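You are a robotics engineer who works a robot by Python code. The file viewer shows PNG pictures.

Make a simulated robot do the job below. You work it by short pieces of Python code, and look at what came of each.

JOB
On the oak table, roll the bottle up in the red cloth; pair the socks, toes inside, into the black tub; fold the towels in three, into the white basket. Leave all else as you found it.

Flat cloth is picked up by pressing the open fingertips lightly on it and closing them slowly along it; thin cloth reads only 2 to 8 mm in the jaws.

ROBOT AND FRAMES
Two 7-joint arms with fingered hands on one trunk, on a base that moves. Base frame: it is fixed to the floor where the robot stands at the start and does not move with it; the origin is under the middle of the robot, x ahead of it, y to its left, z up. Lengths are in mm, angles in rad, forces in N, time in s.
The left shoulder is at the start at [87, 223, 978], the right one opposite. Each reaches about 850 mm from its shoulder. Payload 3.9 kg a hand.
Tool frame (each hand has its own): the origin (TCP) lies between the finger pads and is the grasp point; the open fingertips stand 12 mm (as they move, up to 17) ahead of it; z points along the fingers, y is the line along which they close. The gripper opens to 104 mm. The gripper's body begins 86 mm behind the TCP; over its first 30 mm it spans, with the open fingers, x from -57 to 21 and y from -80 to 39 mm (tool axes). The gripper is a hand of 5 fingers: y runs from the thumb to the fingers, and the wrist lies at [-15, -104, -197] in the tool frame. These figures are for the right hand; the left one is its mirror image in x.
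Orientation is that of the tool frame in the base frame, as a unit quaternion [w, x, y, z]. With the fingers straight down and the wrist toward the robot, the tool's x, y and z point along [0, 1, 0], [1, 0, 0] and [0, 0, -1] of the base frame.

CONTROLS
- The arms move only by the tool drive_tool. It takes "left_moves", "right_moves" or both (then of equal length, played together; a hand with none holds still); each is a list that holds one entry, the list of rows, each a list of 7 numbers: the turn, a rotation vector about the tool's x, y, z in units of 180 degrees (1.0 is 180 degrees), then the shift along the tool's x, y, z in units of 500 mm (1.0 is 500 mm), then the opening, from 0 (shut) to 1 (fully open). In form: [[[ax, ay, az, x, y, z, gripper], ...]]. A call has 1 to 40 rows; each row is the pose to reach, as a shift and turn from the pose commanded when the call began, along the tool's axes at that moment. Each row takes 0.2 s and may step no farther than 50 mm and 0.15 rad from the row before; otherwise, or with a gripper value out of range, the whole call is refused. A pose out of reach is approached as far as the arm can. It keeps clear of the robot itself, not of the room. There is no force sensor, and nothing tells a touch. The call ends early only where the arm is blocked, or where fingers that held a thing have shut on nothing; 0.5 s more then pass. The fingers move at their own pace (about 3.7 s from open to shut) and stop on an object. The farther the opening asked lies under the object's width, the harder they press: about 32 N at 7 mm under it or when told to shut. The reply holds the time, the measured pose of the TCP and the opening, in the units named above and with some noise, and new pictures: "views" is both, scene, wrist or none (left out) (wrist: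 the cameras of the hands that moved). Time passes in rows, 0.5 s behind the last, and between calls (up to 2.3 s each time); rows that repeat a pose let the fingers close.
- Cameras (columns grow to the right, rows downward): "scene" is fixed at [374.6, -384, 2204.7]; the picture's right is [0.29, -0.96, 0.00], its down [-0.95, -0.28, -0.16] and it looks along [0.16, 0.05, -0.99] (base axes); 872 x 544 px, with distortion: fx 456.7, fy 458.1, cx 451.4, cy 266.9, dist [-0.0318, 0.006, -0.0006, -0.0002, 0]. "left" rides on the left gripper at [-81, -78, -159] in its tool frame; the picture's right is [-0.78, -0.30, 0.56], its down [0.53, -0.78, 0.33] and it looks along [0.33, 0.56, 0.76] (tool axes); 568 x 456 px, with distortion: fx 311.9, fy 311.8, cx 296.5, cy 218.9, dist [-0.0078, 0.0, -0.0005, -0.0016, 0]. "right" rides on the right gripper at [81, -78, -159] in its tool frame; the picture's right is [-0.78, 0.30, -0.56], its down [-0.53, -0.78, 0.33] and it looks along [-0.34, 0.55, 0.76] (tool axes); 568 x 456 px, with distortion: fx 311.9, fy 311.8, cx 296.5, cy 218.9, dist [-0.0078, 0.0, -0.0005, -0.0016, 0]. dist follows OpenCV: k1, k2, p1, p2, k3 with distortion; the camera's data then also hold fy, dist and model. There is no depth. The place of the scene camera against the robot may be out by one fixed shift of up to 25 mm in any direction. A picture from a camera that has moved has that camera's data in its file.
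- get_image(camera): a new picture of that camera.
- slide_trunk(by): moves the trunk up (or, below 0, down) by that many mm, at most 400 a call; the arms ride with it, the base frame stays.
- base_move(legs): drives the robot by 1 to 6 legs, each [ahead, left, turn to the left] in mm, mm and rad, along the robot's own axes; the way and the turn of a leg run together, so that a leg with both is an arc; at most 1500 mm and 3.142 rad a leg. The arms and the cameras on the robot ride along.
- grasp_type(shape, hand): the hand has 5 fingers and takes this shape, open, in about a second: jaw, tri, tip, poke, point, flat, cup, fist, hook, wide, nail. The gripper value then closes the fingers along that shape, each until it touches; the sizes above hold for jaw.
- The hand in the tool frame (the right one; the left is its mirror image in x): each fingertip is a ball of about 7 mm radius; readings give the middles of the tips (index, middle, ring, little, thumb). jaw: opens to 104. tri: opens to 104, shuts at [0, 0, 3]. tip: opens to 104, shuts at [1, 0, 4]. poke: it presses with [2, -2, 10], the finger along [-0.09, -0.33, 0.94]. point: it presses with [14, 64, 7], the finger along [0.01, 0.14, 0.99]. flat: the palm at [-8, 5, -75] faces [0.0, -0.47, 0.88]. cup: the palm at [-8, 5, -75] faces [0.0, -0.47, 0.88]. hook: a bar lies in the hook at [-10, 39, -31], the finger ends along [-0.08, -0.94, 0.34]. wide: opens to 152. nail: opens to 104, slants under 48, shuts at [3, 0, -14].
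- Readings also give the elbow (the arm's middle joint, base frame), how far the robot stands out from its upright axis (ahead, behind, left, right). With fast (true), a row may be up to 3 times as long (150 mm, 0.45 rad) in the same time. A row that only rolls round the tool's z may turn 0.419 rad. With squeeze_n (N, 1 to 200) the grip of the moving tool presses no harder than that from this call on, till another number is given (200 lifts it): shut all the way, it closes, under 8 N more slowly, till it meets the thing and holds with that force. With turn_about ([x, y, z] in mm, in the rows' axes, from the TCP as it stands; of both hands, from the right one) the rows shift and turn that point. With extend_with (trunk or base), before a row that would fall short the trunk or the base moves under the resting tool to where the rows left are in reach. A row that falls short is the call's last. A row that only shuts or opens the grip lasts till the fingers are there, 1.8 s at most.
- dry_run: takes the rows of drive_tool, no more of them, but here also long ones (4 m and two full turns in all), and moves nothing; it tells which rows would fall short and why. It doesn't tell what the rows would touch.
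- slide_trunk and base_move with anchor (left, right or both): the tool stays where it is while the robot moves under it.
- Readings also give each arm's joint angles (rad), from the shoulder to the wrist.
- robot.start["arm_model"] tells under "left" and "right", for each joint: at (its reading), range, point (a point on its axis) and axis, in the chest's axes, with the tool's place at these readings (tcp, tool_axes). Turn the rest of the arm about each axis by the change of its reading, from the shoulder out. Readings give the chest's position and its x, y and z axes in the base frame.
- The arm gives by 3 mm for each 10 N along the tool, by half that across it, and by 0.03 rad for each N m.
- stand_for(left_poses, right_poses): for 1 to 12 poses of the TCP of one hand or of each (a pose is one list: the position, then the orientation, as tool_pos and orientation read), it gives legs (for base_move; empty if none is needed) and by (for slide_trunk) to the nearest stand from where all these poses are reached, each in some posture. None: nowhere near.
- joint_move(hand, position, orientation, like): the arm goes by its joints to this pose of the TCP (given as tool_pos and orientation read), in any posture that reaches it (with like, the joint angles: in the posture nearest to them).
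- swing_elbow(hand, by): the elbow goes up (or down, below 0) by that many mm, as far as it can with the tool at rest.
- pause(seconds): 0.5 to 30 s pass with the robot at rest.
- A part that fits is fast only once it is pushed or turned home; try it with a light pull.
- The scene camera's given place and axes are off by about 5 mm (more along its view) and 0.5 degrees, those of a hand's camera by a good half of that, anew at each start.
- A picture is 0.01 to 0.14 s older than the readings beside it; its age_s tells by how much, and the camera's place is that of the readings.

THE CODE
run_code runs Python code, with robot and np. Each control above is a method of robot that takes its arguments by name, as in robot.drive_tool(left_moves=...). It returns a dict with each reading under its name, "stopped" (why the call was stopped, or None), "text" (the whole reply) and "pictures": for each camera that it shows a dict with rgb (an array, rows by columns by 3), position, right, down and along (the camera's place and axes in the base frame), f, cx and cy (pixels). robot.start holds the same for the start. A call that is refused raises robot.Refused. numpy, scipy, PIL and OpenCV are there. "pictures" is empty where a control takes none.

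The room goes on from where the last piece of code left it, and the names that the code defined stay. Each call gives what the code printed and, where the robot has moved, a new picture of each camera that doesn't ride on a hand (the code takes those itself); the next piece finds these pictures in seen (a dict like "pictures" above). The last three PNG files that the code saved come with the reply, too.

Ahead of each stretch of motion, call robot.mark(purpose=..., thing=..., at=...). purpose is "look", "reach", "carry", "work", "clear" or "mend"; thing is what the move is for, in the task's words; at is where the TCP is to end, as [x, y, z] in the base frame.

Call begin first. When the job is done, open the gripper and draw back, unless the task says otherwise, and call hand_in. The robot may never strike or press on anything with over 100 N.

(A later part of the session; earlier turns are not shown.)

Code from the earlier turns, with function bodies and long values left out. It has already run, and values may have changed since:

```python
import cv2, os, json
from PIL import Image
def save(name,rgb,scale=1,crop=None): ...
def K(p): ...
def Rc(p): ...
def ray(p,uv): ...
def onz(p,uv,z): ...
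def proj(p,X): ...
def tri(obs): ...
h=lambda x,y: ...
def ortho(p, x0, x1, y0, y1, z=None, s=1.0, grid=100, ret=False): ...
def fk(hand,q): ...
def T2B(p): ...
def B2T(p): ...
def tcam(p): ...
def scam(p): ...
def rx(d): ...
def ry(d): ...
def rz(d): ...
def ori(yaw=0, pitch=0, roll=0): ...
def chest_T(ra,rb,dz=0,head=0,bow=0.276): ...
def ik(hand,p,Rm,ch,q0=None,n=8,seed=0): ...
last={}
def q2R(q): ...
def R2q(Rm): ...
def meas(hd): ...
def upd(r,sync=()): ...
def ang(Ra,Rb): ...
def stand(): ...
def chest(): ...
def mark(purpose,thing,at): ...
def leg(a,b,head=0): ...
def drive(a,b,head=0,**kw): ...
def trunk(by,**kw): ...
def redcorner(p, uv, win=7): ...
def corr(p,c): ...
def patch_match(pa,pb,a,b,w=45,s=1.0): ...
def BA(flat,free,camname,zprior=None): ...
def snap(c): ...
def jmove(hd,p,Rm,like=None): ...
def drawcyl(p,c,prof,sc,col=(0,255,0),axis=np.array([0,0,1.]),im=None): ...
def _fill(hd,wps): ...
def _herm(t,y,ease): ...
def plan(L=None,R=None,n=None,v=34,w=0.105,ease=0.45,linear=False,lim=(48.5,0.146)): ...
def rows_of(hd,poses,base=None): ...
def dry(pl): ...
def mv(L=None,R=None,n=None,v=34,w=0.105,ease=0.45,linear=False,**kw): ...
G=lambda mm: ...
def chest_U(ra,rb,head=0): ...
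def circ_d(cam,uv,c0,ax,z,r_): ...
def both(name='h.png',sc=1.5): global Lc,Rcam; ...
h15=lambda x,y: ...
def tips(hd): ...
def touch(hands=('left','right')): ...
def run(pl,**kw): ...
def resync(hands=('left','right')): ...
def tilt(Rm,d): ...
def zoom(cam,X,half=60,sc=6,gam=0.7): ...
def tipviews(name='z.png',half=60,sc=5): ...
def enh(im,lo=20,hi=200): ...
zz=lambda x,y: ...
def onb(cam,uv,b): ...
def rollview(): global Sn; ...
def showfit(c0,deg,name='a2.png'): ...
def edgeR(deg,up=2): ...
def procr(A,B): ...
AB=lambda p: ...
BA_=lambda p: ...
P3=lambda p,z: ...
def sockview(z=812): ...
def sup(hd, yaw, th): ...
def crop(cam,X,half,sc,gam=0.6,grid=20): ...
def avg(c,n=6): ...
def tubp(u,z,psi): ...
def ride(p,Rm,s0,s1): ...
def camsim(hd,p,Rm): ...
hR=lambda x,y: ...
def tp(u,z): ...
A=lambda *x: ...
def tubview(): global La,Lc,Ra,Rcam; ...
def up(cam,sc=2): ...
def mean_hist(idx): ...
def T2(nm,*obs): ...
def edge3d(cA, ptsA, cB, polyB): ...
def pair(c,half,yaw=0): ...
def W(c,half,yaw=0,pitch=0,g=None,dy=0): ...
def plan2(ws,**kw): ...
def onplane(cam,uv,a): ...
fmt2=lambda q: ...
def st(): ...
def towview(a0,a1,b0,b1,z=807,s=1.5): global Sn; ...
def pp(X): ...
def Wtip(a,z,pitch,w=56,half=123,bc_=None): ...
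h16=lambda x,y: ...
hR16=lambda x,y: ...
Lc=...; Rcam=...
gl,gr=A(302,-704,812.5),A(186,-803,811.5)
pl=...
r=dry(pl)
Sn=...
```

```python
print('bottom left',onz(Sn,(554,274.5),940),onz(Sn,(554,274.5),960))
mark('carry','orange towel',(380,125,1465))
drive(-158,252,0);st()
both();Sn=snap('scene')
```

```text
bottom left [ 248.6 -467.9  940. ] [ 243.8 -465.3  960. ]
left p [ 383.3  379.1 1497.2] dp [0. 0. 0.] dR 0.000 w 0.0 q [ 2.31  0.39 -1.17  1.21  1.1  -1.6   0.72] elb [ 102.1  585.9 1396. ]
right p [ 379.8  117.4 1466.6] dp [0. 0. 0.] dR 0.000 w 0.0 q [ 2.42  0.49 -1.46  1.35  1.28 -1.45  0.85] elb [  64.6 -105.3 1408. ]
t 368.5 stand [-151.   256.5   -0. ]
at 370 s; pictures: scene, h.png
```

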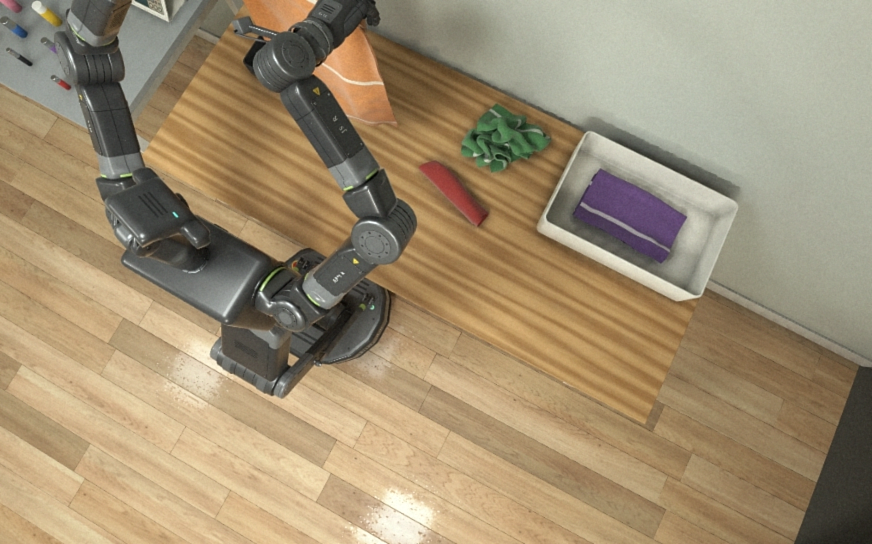

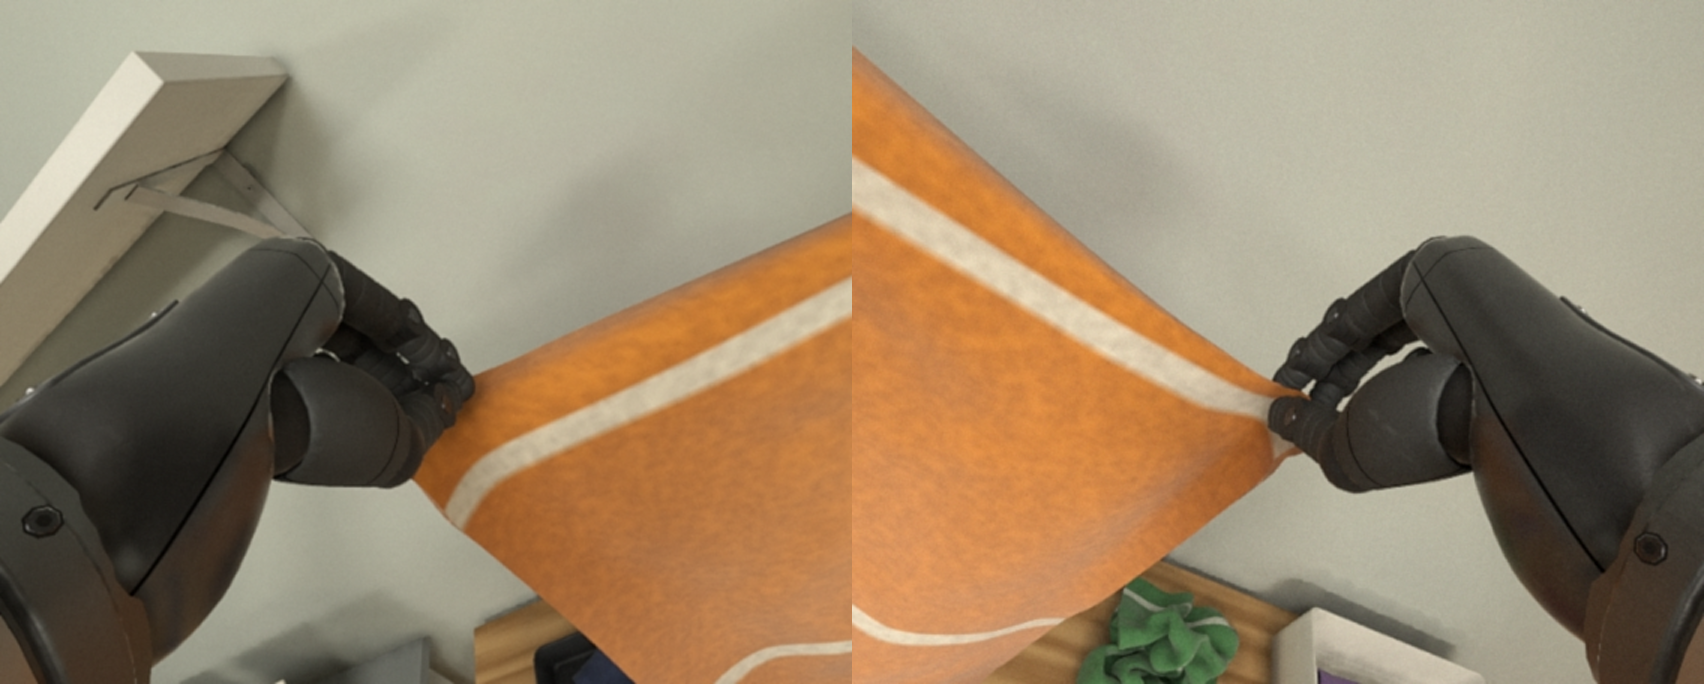

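```python
print('shelf at wall',onplane(Lc,h15(289,75),755),onplane(Lc,h15(275,58),755))
o,d=ray(Lc,h15(163,82));Pw=onplane(Lc,h15(289,75),755);print('shelf front',o+d*(Pw[1]-o[1])/d[1],o+d*(Pw[2]-o[2])/d[2])
print(tips('left'),tips('right'))
Sn=snap('scene');Rcam=snap('right');Lc=snap('left')
a1,f1=crop(Sn,(390,130,1000),65,7,gam=0.8)
Image.fromarray(np.hstack([a1,cv2.resize(zoom(Lc,meas('left')[0],65,7),(910,910))])).save('z.png')
for a_ in (375,390,405): print(a_,onplane(Sn,(397,123),a_),onplane(Sn,(383,82),a_),onplane(Rcam,hR(1062,620),a_))
```

```text
shelf at wall [ 755.   433.4 1687.8] [ 755.   432.9 1706.2]
shelf front [ 526.6  433.4 1689.4] [ 521.7  431.2 1687.8]
[[ -7.2  11.7   5.3]
 [ 11.3   4.4   3.3]
 [ 27.   -0.2   0.4]
 [ 43.4   3.5 -12.2]
 [ -3.5   7.2  -2.3]] [[  6.8  11.1   6.8]
 [ -9.7   5.7   3. ]
 [-27.6   1.3  -0.7]
 [-42.3   3.  -11.9]
 [  4.4  -4.1   1.7]]
375 [ 375.    81.6 1103.5] [ 375.    93.1 1282.4] [ 375.   130.9 1273.6]
390 [ 390.    95.1 1065.2] [ 390.   106.9 1250.4] [ 390.   123.3 1243.2]
405 [ 405.   108.5 1027. ] [ 405.   120.7 1218.4] [ 405.   115.8 1212.8]
at 371 s; pictures: z.png
```

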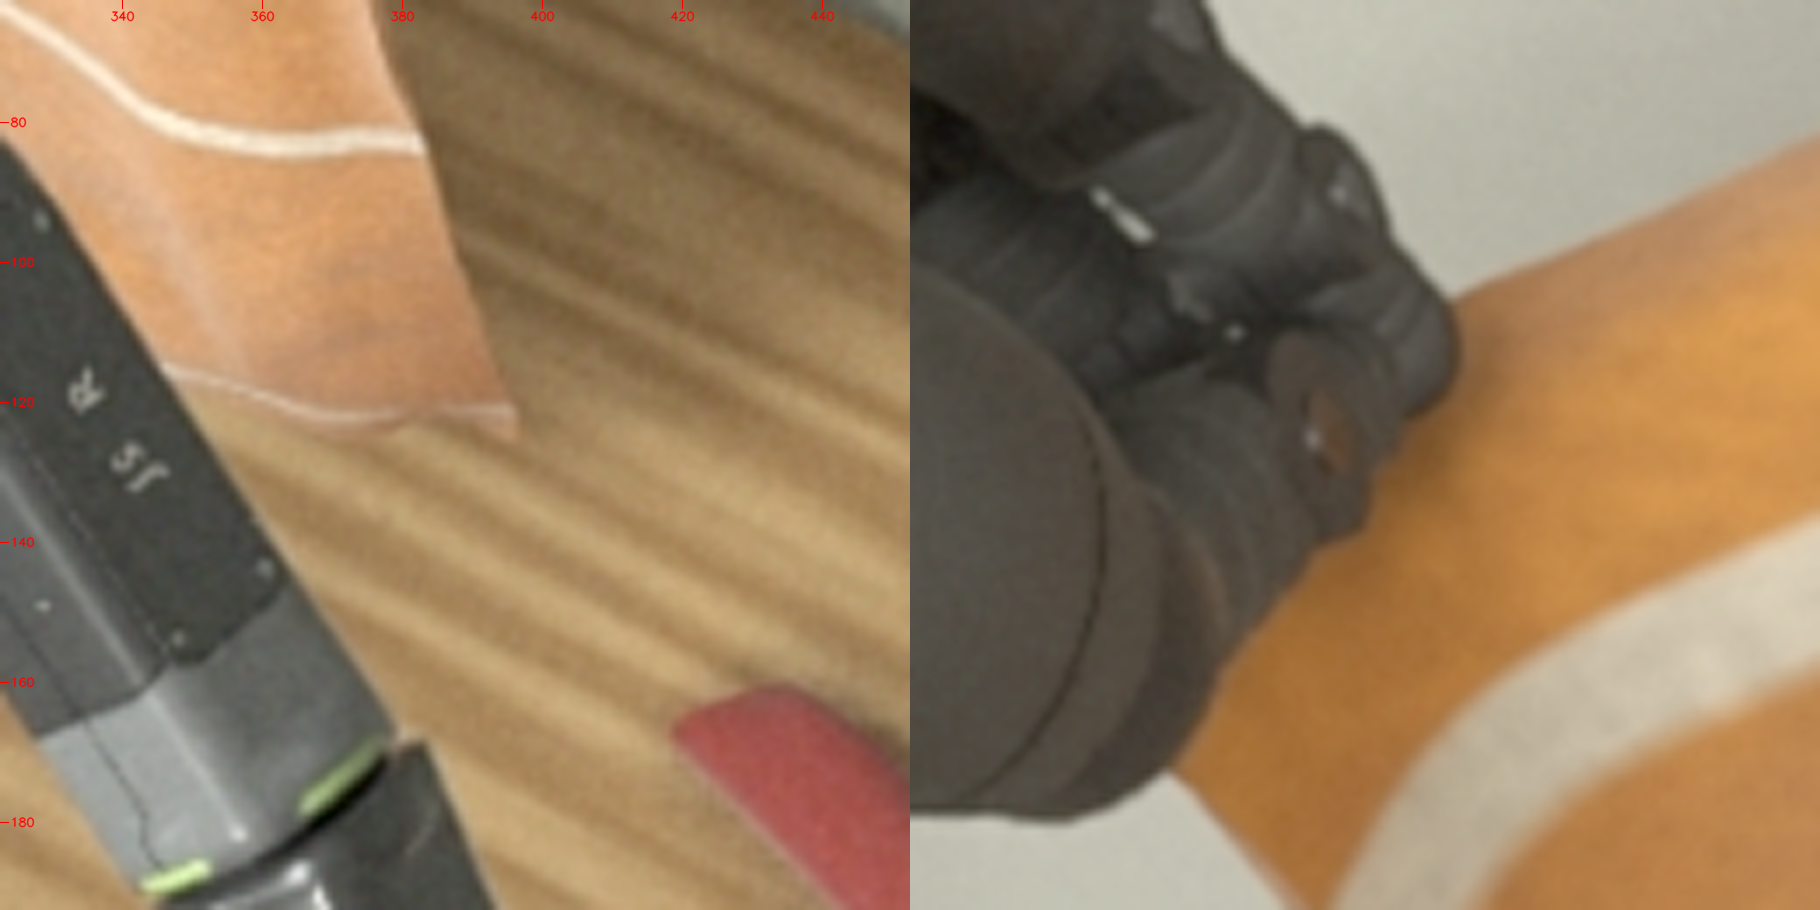

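```python
bc=255
def W2(c,half,pitch,dl=(0,0,30),g=0):
    l,r_=W(c,half,0,pitch,g);return (l[0]+np.array(dl),l[1],g),r_
ws=[W2((545,bc,1362),135,38)]
pl=plan2(ws,n=[11],ease=0.0)
r=dry(pl)
if 'every row' in r['text']:
    mark('carry','orange towel',ws[-1][1][0]);run(pl)
    ws=[W2((522,bc,1318),135,38,(0,0,32)),W2((360,bc,1140),135,24,(-8,0,33)),W2((190,bc,958),135,-4,(-10,0,34))]
    pl=plan2(ws,v=[18,30,28])
    r=dry(pl)
    if 'every row' in r['text']:
        mark('work','orange towel',ws[-1][1][0]);run(pl)
    st();towview(130,660,50,460,z=805,s=1.45)
```

```text
11 rows; dry: every row is in reach
left fingertips at the last pose, as now bent (base frame): [[1110.0, 180.0, 1395.0], [1107.0, 200.0, 1391.0], [1105.0, 216.0, 1391.0], [1102.0, 233.0, 1403.0], [1103.0, 186.0, 1398.0]]
right fingertips at the last pose, as now bent (base frame): [[1062.0, -71.0, 1364.0], [1053.0, -87.0, 1364.0], [1044.0, -104.0, 1363.0], [1036.0, -117.0, 1374.0], [1047.0, -72.0, 1359.0]]
21 rows; dry: left hand would fall short: row 21 (row 21: joint 4 at its end (1 is at the shoulder); short by 9.0 mm and 0.017 rad; the last pose is in reach with the trunk moved by 50.0 mm; with extend_with the robot looks for a place from which the rows are in reach)
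left fingertips at the last pose, as now bent (base frame): [[750.0, 248.0, 986.0], [747.0, 268.0, 988.0], [746.0, 284.0, 991.0], [753.0, 299.0, 1003.0], [747.0, 253.0, 994.0]]
right fingertips at the last pose, as now bent (base frame): [[712.0, -5.0, 951.0], [704.0, -21.0, 954.0], [696.0, -38.0, 958.0], [696.0, -53.0, 970.0], [697.0, -5.0, 957.0]]
left p [ 544.4  389.8 1391.6] dp [-0.6 -0.2 -0.4] dR 0.002 w 0.0 q [ 2.02  0.38 -1.27  1.1   0.84 -1.15  0.76] elb [ 153.9  581.4 1319. ]
right p [ 544.7  124.4 1362.3] dp [-0.3  4.4  0.3] dR 0.004 w 0.0 q [ 2.11  0.41 -1.56  1.17  0.96 -1.02  0.92] elb [ 133.5  -82.  1338. ]
t 373.4 stand [-151.   256.6   -0. ]
at 375 s; pictures: scene, h.png, o.png
```

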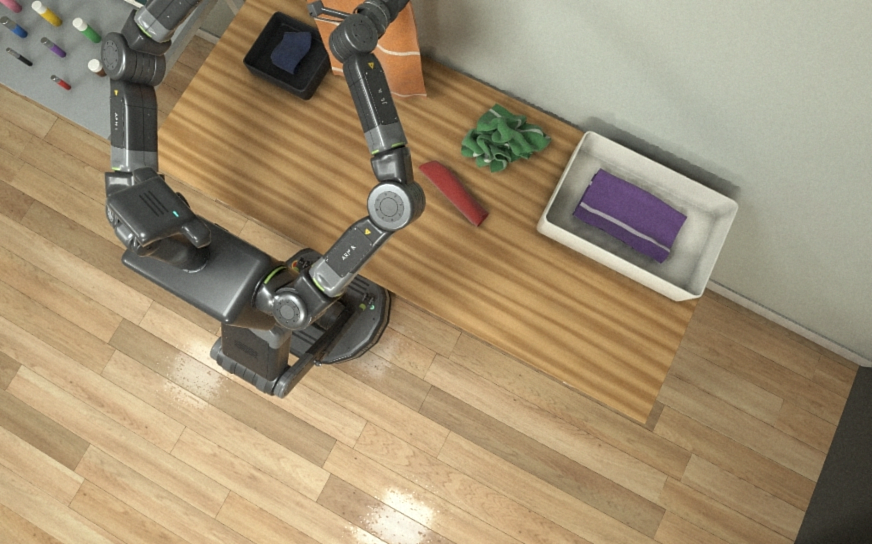

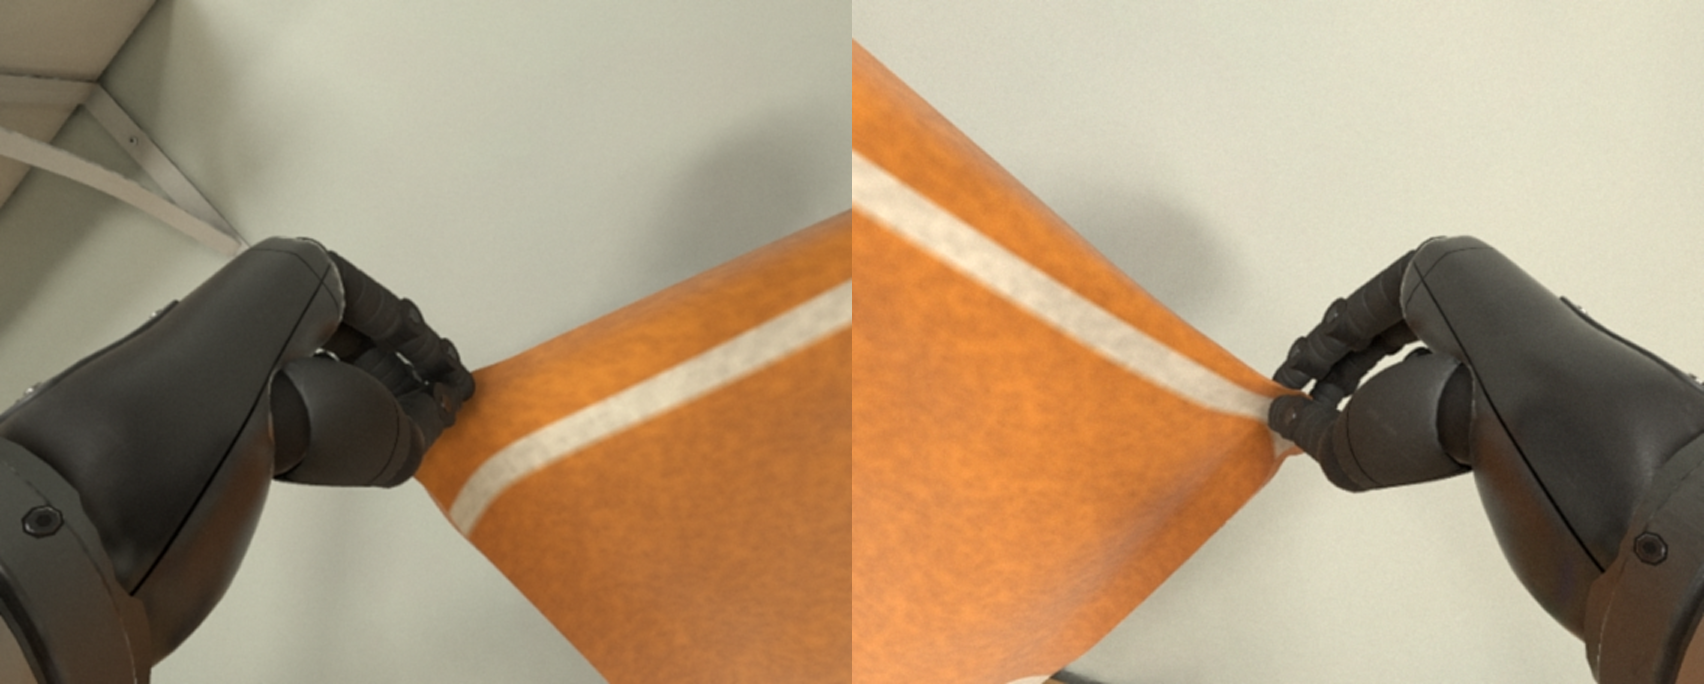

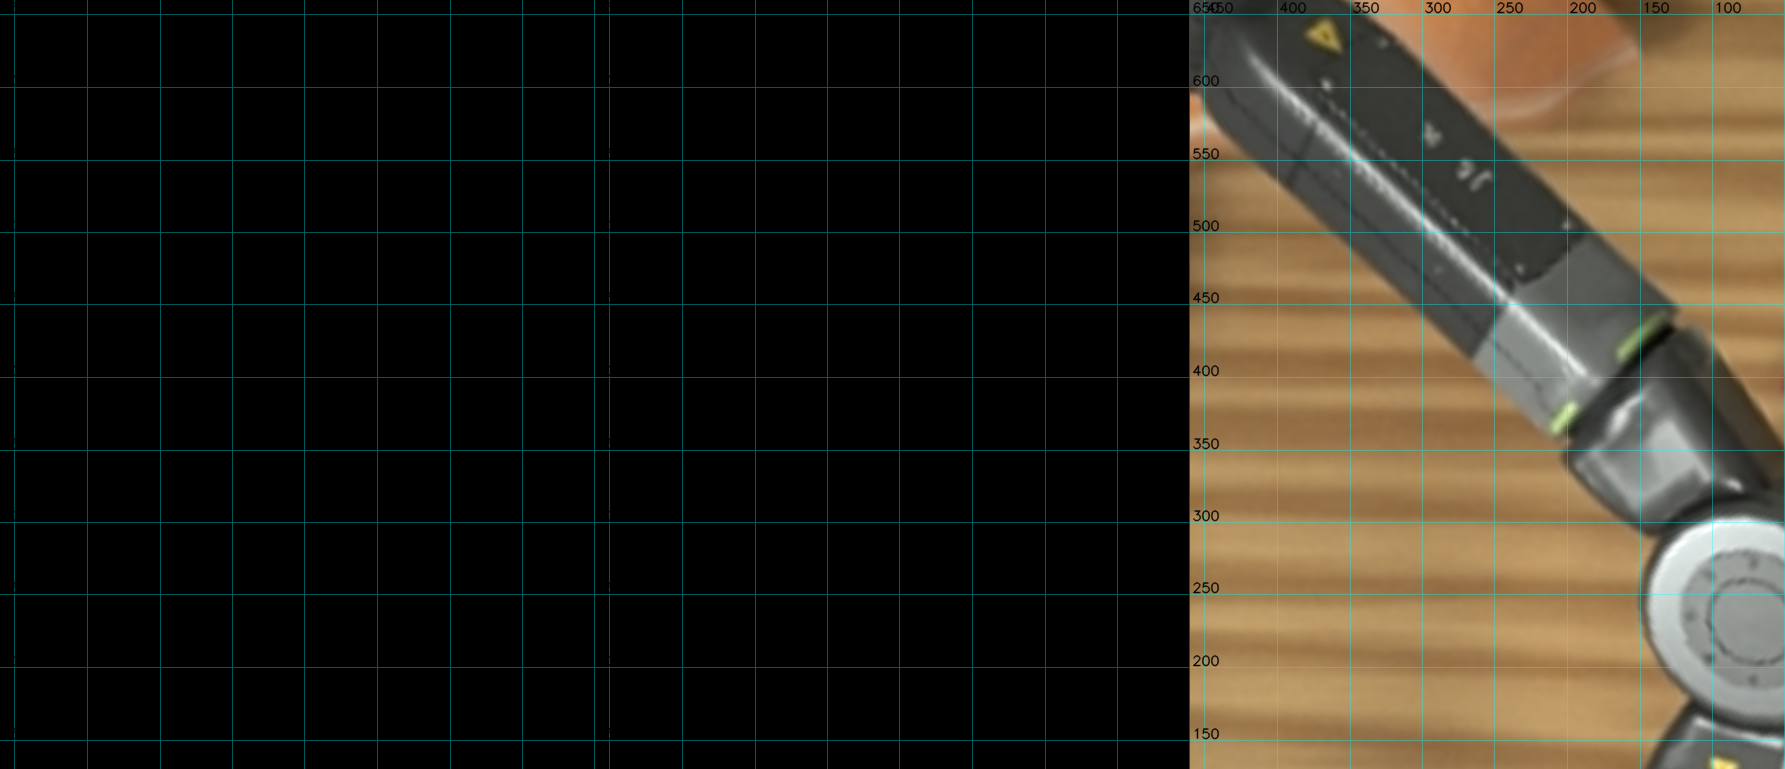

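```python
ws=[W2((522,bc,1320),134,36,(0,0,19)),W2((360,bc,1140),134,20,(-6,0,19)),W2((195,bc,960),134,-12,(-8,0,19))]
pl=plan2(ws,v=[18,30,28])
r=dry(pl)
if 'every row' in r['text']:
    mark('work','orange towel',ws[-1][1][0]);run(pl)
st();towview(130,660,50,480,z=805,s=1.4)
```

```text
22 rows; dry: every row is in reach
left fingertips at the last pose, as now bent (base frame): [[756.0, 246.0, 971.0], [753.0, 266.0, 975.0], [752.0, 282.0, 978.0], [761.0, 296.0, 990.0], [754.0, 251.0, 980.0]]
right fingertips at the last pose, as now bent (base frame): [[716.0, -5.0, 952.0], [709.0, -21.0, 956.0], [701.0, -38.0, 960.0], [703.0, -53.0, 971.0], [702.0, -5.0, 960.0]]
left p [187.2 389.3 979.8] dp [0.2 0.3 0.8] dR 0.010 w 0.0 q [ 1.51  0.83 -1.45  2.41  1.13 -1.64  1.55] elb [ 107.6  707.  1170. ]
right p [196.  123.6 960.7] dp [1.  2.6 0.7] dR 0.006 w 0.0 q [ 1.76  0.81 -1.79  2.36  1.13 -1.41  1.6 ] elb [ 101.3 -191.  1221. ]
t 380.6 stand [-151.   256.6   -0. ]
at 381 s; pictures: scene, h.png, o.png
```

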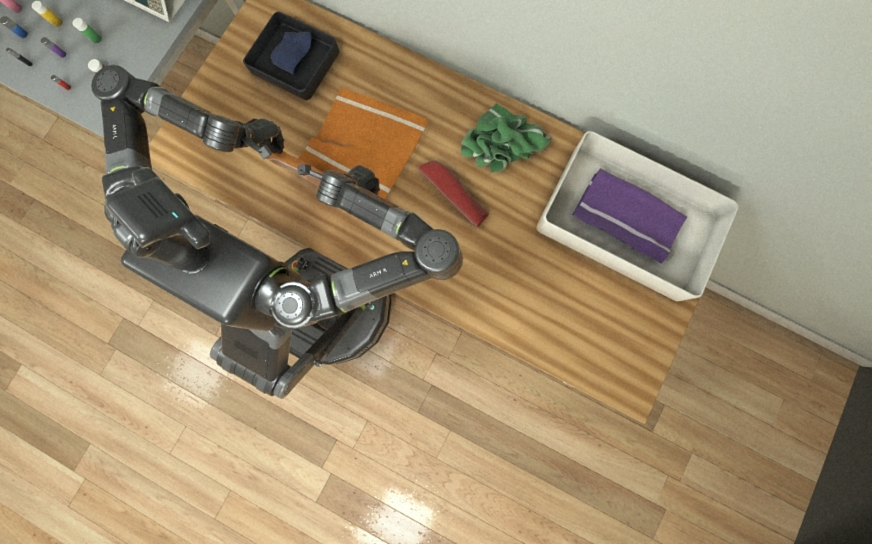

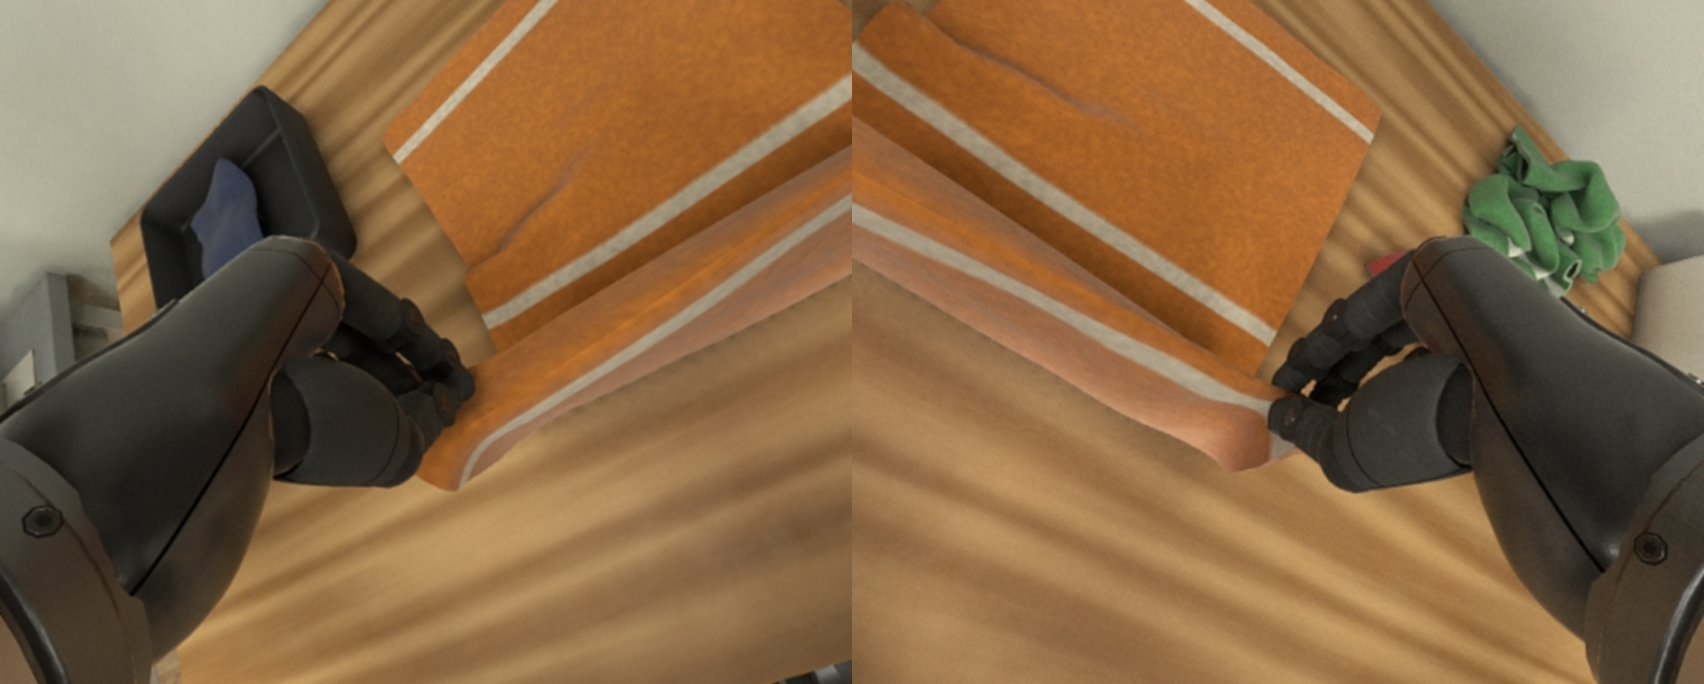

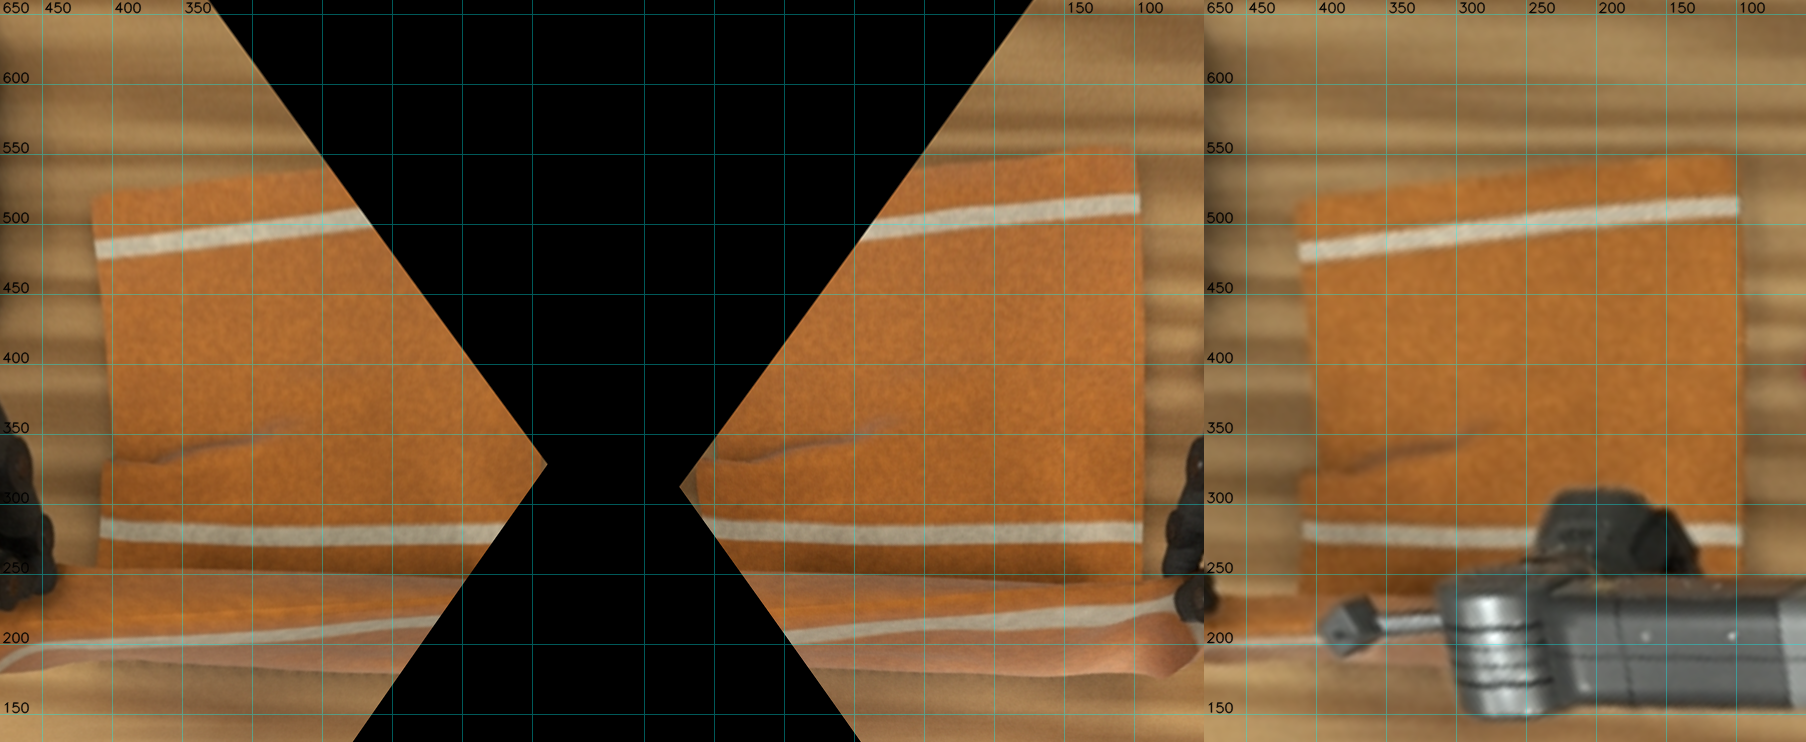

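```python
ws=[W2((218,bc,1122),134,4,(-6,0,19)),W2((188,bc,1040),134,-10,(-6,0,19)),W2((168,bc,962),134,-22,(-5,0,19))]
pl=plan2(ws,v=[24,22,20])
r=dry(pl)
if 'every row' in r['text']:
    mark('mend','orange towel',ws[-1][1][0]);run(pl)
st();towview(130,660,50,480,z=805,s=1.4)
```

```text
15 rows; dry: every row is in reach
left fingertips at the last pose, as now bent (base frame): [[731.0, 251.0, 972.0], [729.0, 271.0, 976.0], [728.0, 286.0, 980.0], [739.0, 300.0, 991.0], [731.0, 255.0, 981.0]]
right fingertips at the last pose, as now bent (base frame): [[688.0, 0.0, 952.0], [681.0, -15.0, 957.0], [675.0, -33.0, 961.0], [678.0, -49.0, 972.0], [675.0, 0.0, 962.0]]
left p [162.9 389.3 981.2] dp [-0.1  0.3  0.2] dR 0.006 w 0.0 q [ 1.58  0.83 -1.48  2.35  1.35 -1.62  1.52] elb [ 108.7  706.2 1184. ]
right p [168.5 123.7 962.1] dp [0.5 2.7 0.1] dR 0.005 w 0.0 q [ 1.77  0.8  -1.77  2.33  1.34 -1.42  1.54] elb [ 102.9 -188.6 1225. ]
t 384.7 stand [-151.   256.6   -0. ]
at 385 s; pictures: scene, h.png, o.png
```

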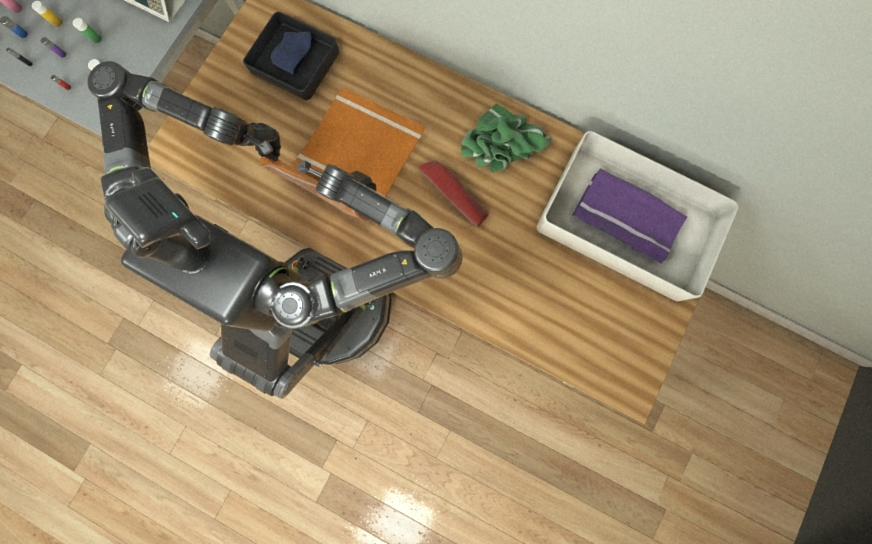

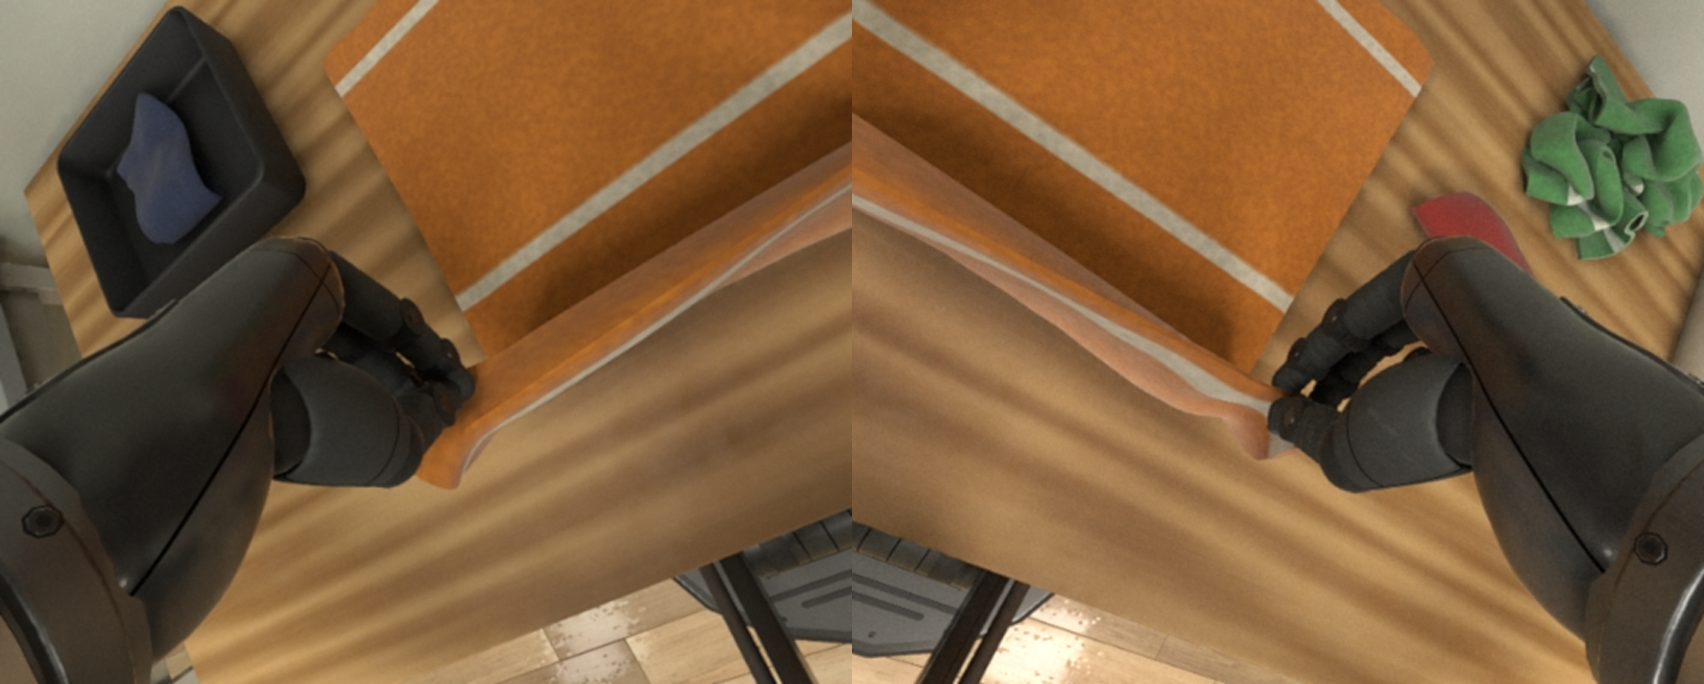

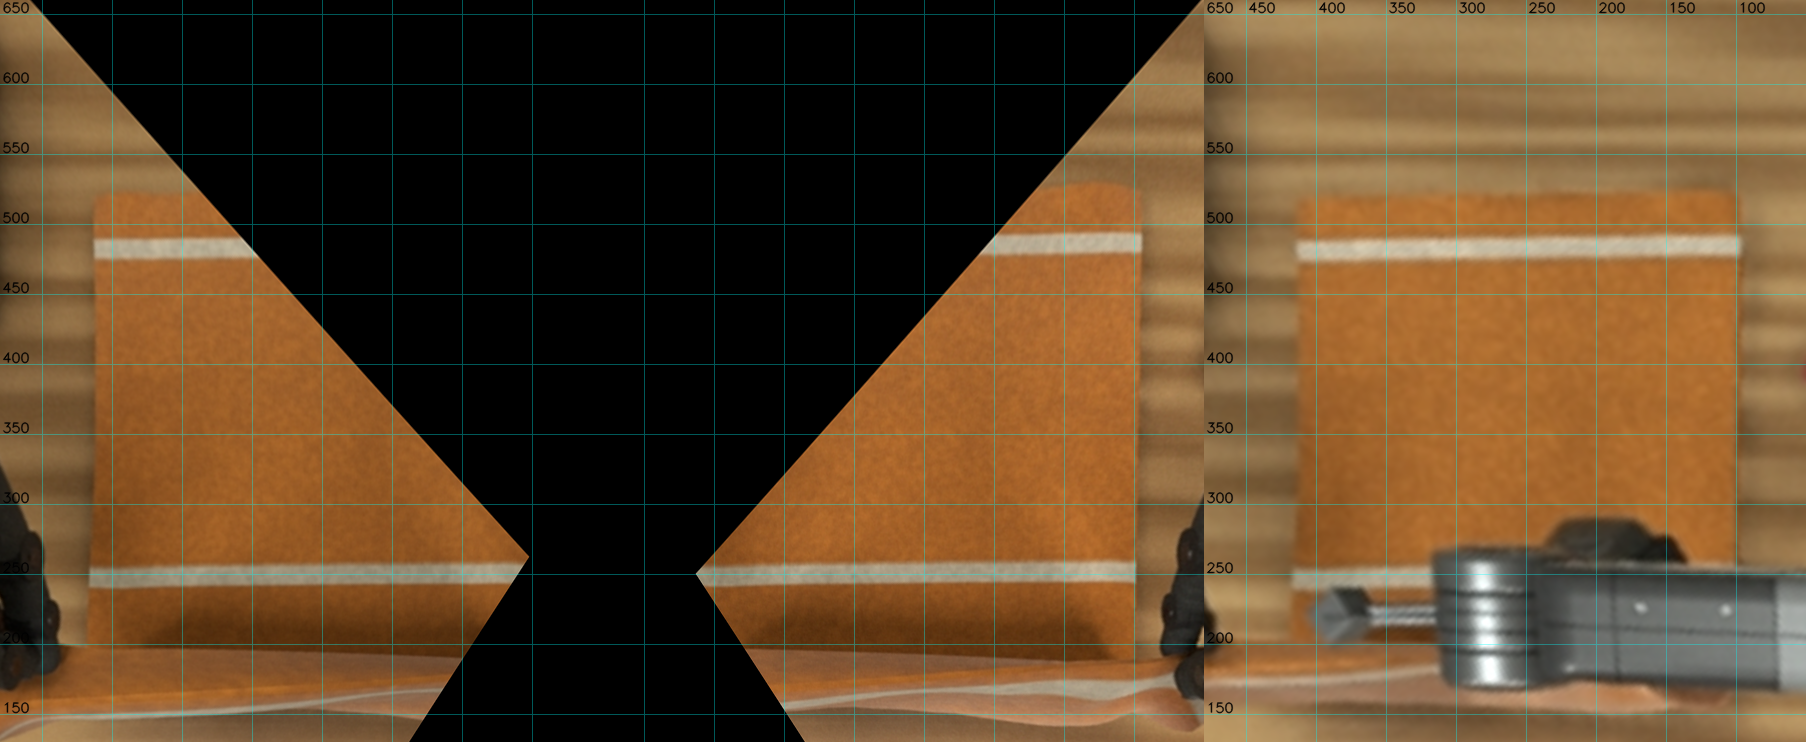

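```python
ws=[W2((176,bc,922),134,-24,(4,0,19)),W2((238,bc,884),134,-28,(14,0,14)),W2((282,bc,836),134,-32,(22,0,2))]
pl=plan2(ws,v=[18,20,18])
r=dry(pl)
if 'every row' in r['text']:
    mark('work','orange towel',ws[-1][1][0]);run(pl)
st();towview(100,580,50,480,z=808,s=1.4)
```

```text
13 rows; dry: every row is in reach
left fingertips at the last pose, as now bent (base frame): [[868.0, 225.0, 828.0], [866.0, 245.0, 833.0], [867.0, 260.0, 837.0], [879.0, 274.0, 846.0], [869.0, 229.0, 836.0]]
right fingertips at the last pose, as now bent (base frame): [[799.0, -21.0, 825.0], [792.0, -37.0, 831.0], [787.0, -54.0, 835.0], [792.0, -70.0, 845.0], [787.0, -21.0, 837.0]]
left p [304.  389.1 838.1] dp [0.  0.1 0.1] dR 0.003 w 0.0 q [ 1.35  0.6  -1.6   1.59  1.28 -1.35  1.03] elb [ 144.3  647.8 1117. ]
right p [282.4 123.4 836.5] dp [0.4 2.4 0.5] dR 0.005 w 0.0 q [ 1.52  0.59 -1.86  1.66  1.39 -1.2   1.11] elb [ 144.6 -134.9 1160. ]
t 388.2 stand [-151.   256.6   -0. ]
at 388 s; pictures: scene, h.png, o.png
```

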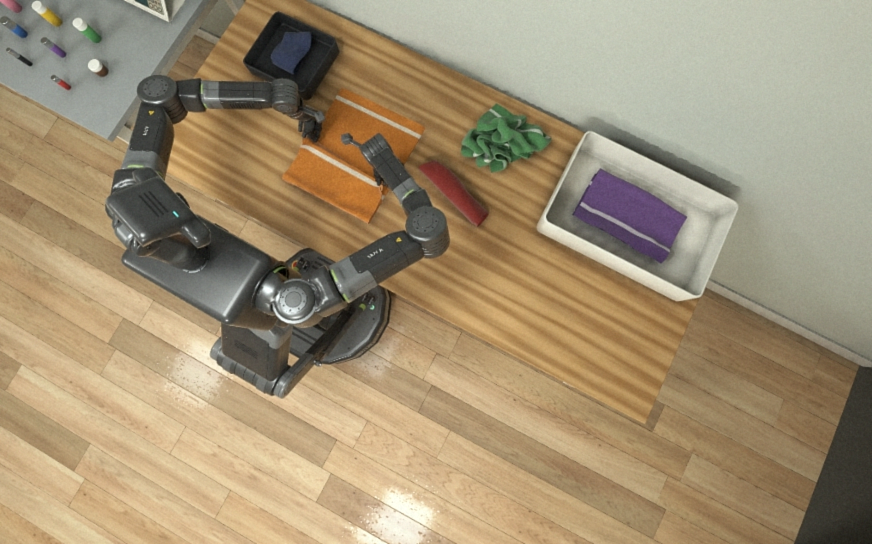

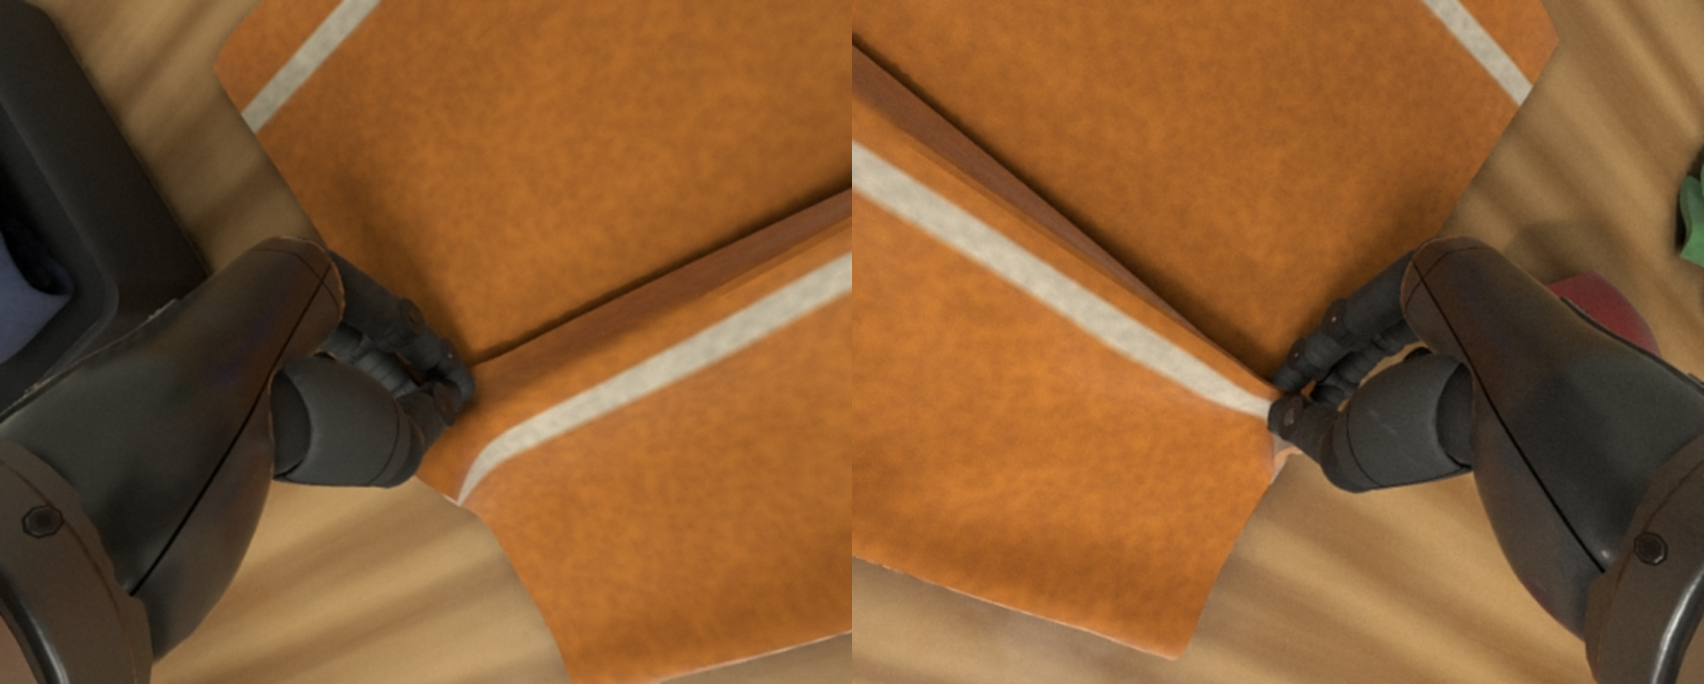

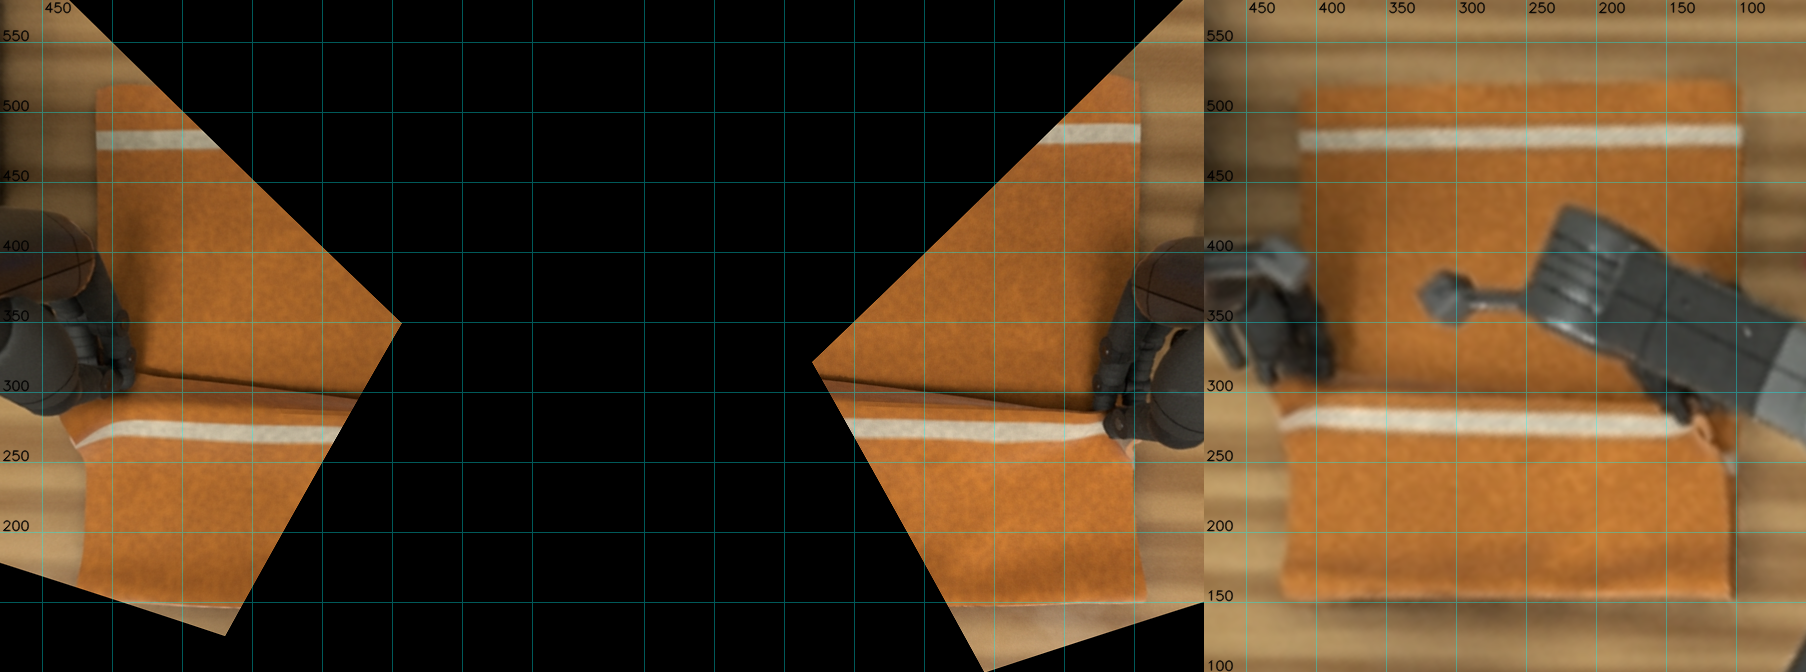

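```python
ws=[W2((282,bc,846),134,-4,(22,0,-2)),W2((284,bc,848),134,0,(22,0,-2),G(30)),W2((310,bc,895),132,0,(15,0,0),G(38)),W2((420,bc,885),129,0,(0,0,0),G(41))]
pl=plan2(ws,n=[5,5,2,4])
r=dry(pl)
if 'every row' in r['text']:
    run({h:x[:5] for h,x in pl.items()})
    mark('clear','orange towel',ws[-1][1][0]);run({h:x[5:] for h,x in pl.items()})
st();towview(100,580,50,480,z=806,s=1.4)
```

```text
16 rows; dry: every row is in reach
left fingertips at the last pose, as now bent (base frame): [[985.0, 198.0, 880.0], [982.0, 218.0, 882.0], [980.0, 233.0, 884.0], [986.0, 248.0, 897.0], [982.0, 203.0, 888.0]]
right fingertips at the last pose, as now bent (base frame): [[940.0, -42.0, 880.0], [931.0, -58.0, 883.0], [923.0, -75.0, 885.0], [923.0, -90.0, 897.0], [924.0, -42.0, 883.0]]
left p [419.9 385.3 885.7] dp [-0.1  1.3  0.7] dR 0.006 w 39.8 q [ 1.4   0.61 -1.61  1.63  0.78 -1.14  1.23] elb [ 146.1  649.2 1131. ]
right p [420.4 127.3 885.8] dp [0.4 1.3 0.8] dR 0.003 w 39.3 q [ 1.57  0.56 -1.85  1.61  0.88 -1.02  1.32] elb [ 150.1 -126.7 1174. ]
t 392.6 stand [-151.   256.6   -0. ]
at 393 s; pictures: scene, h.png, o.png
```

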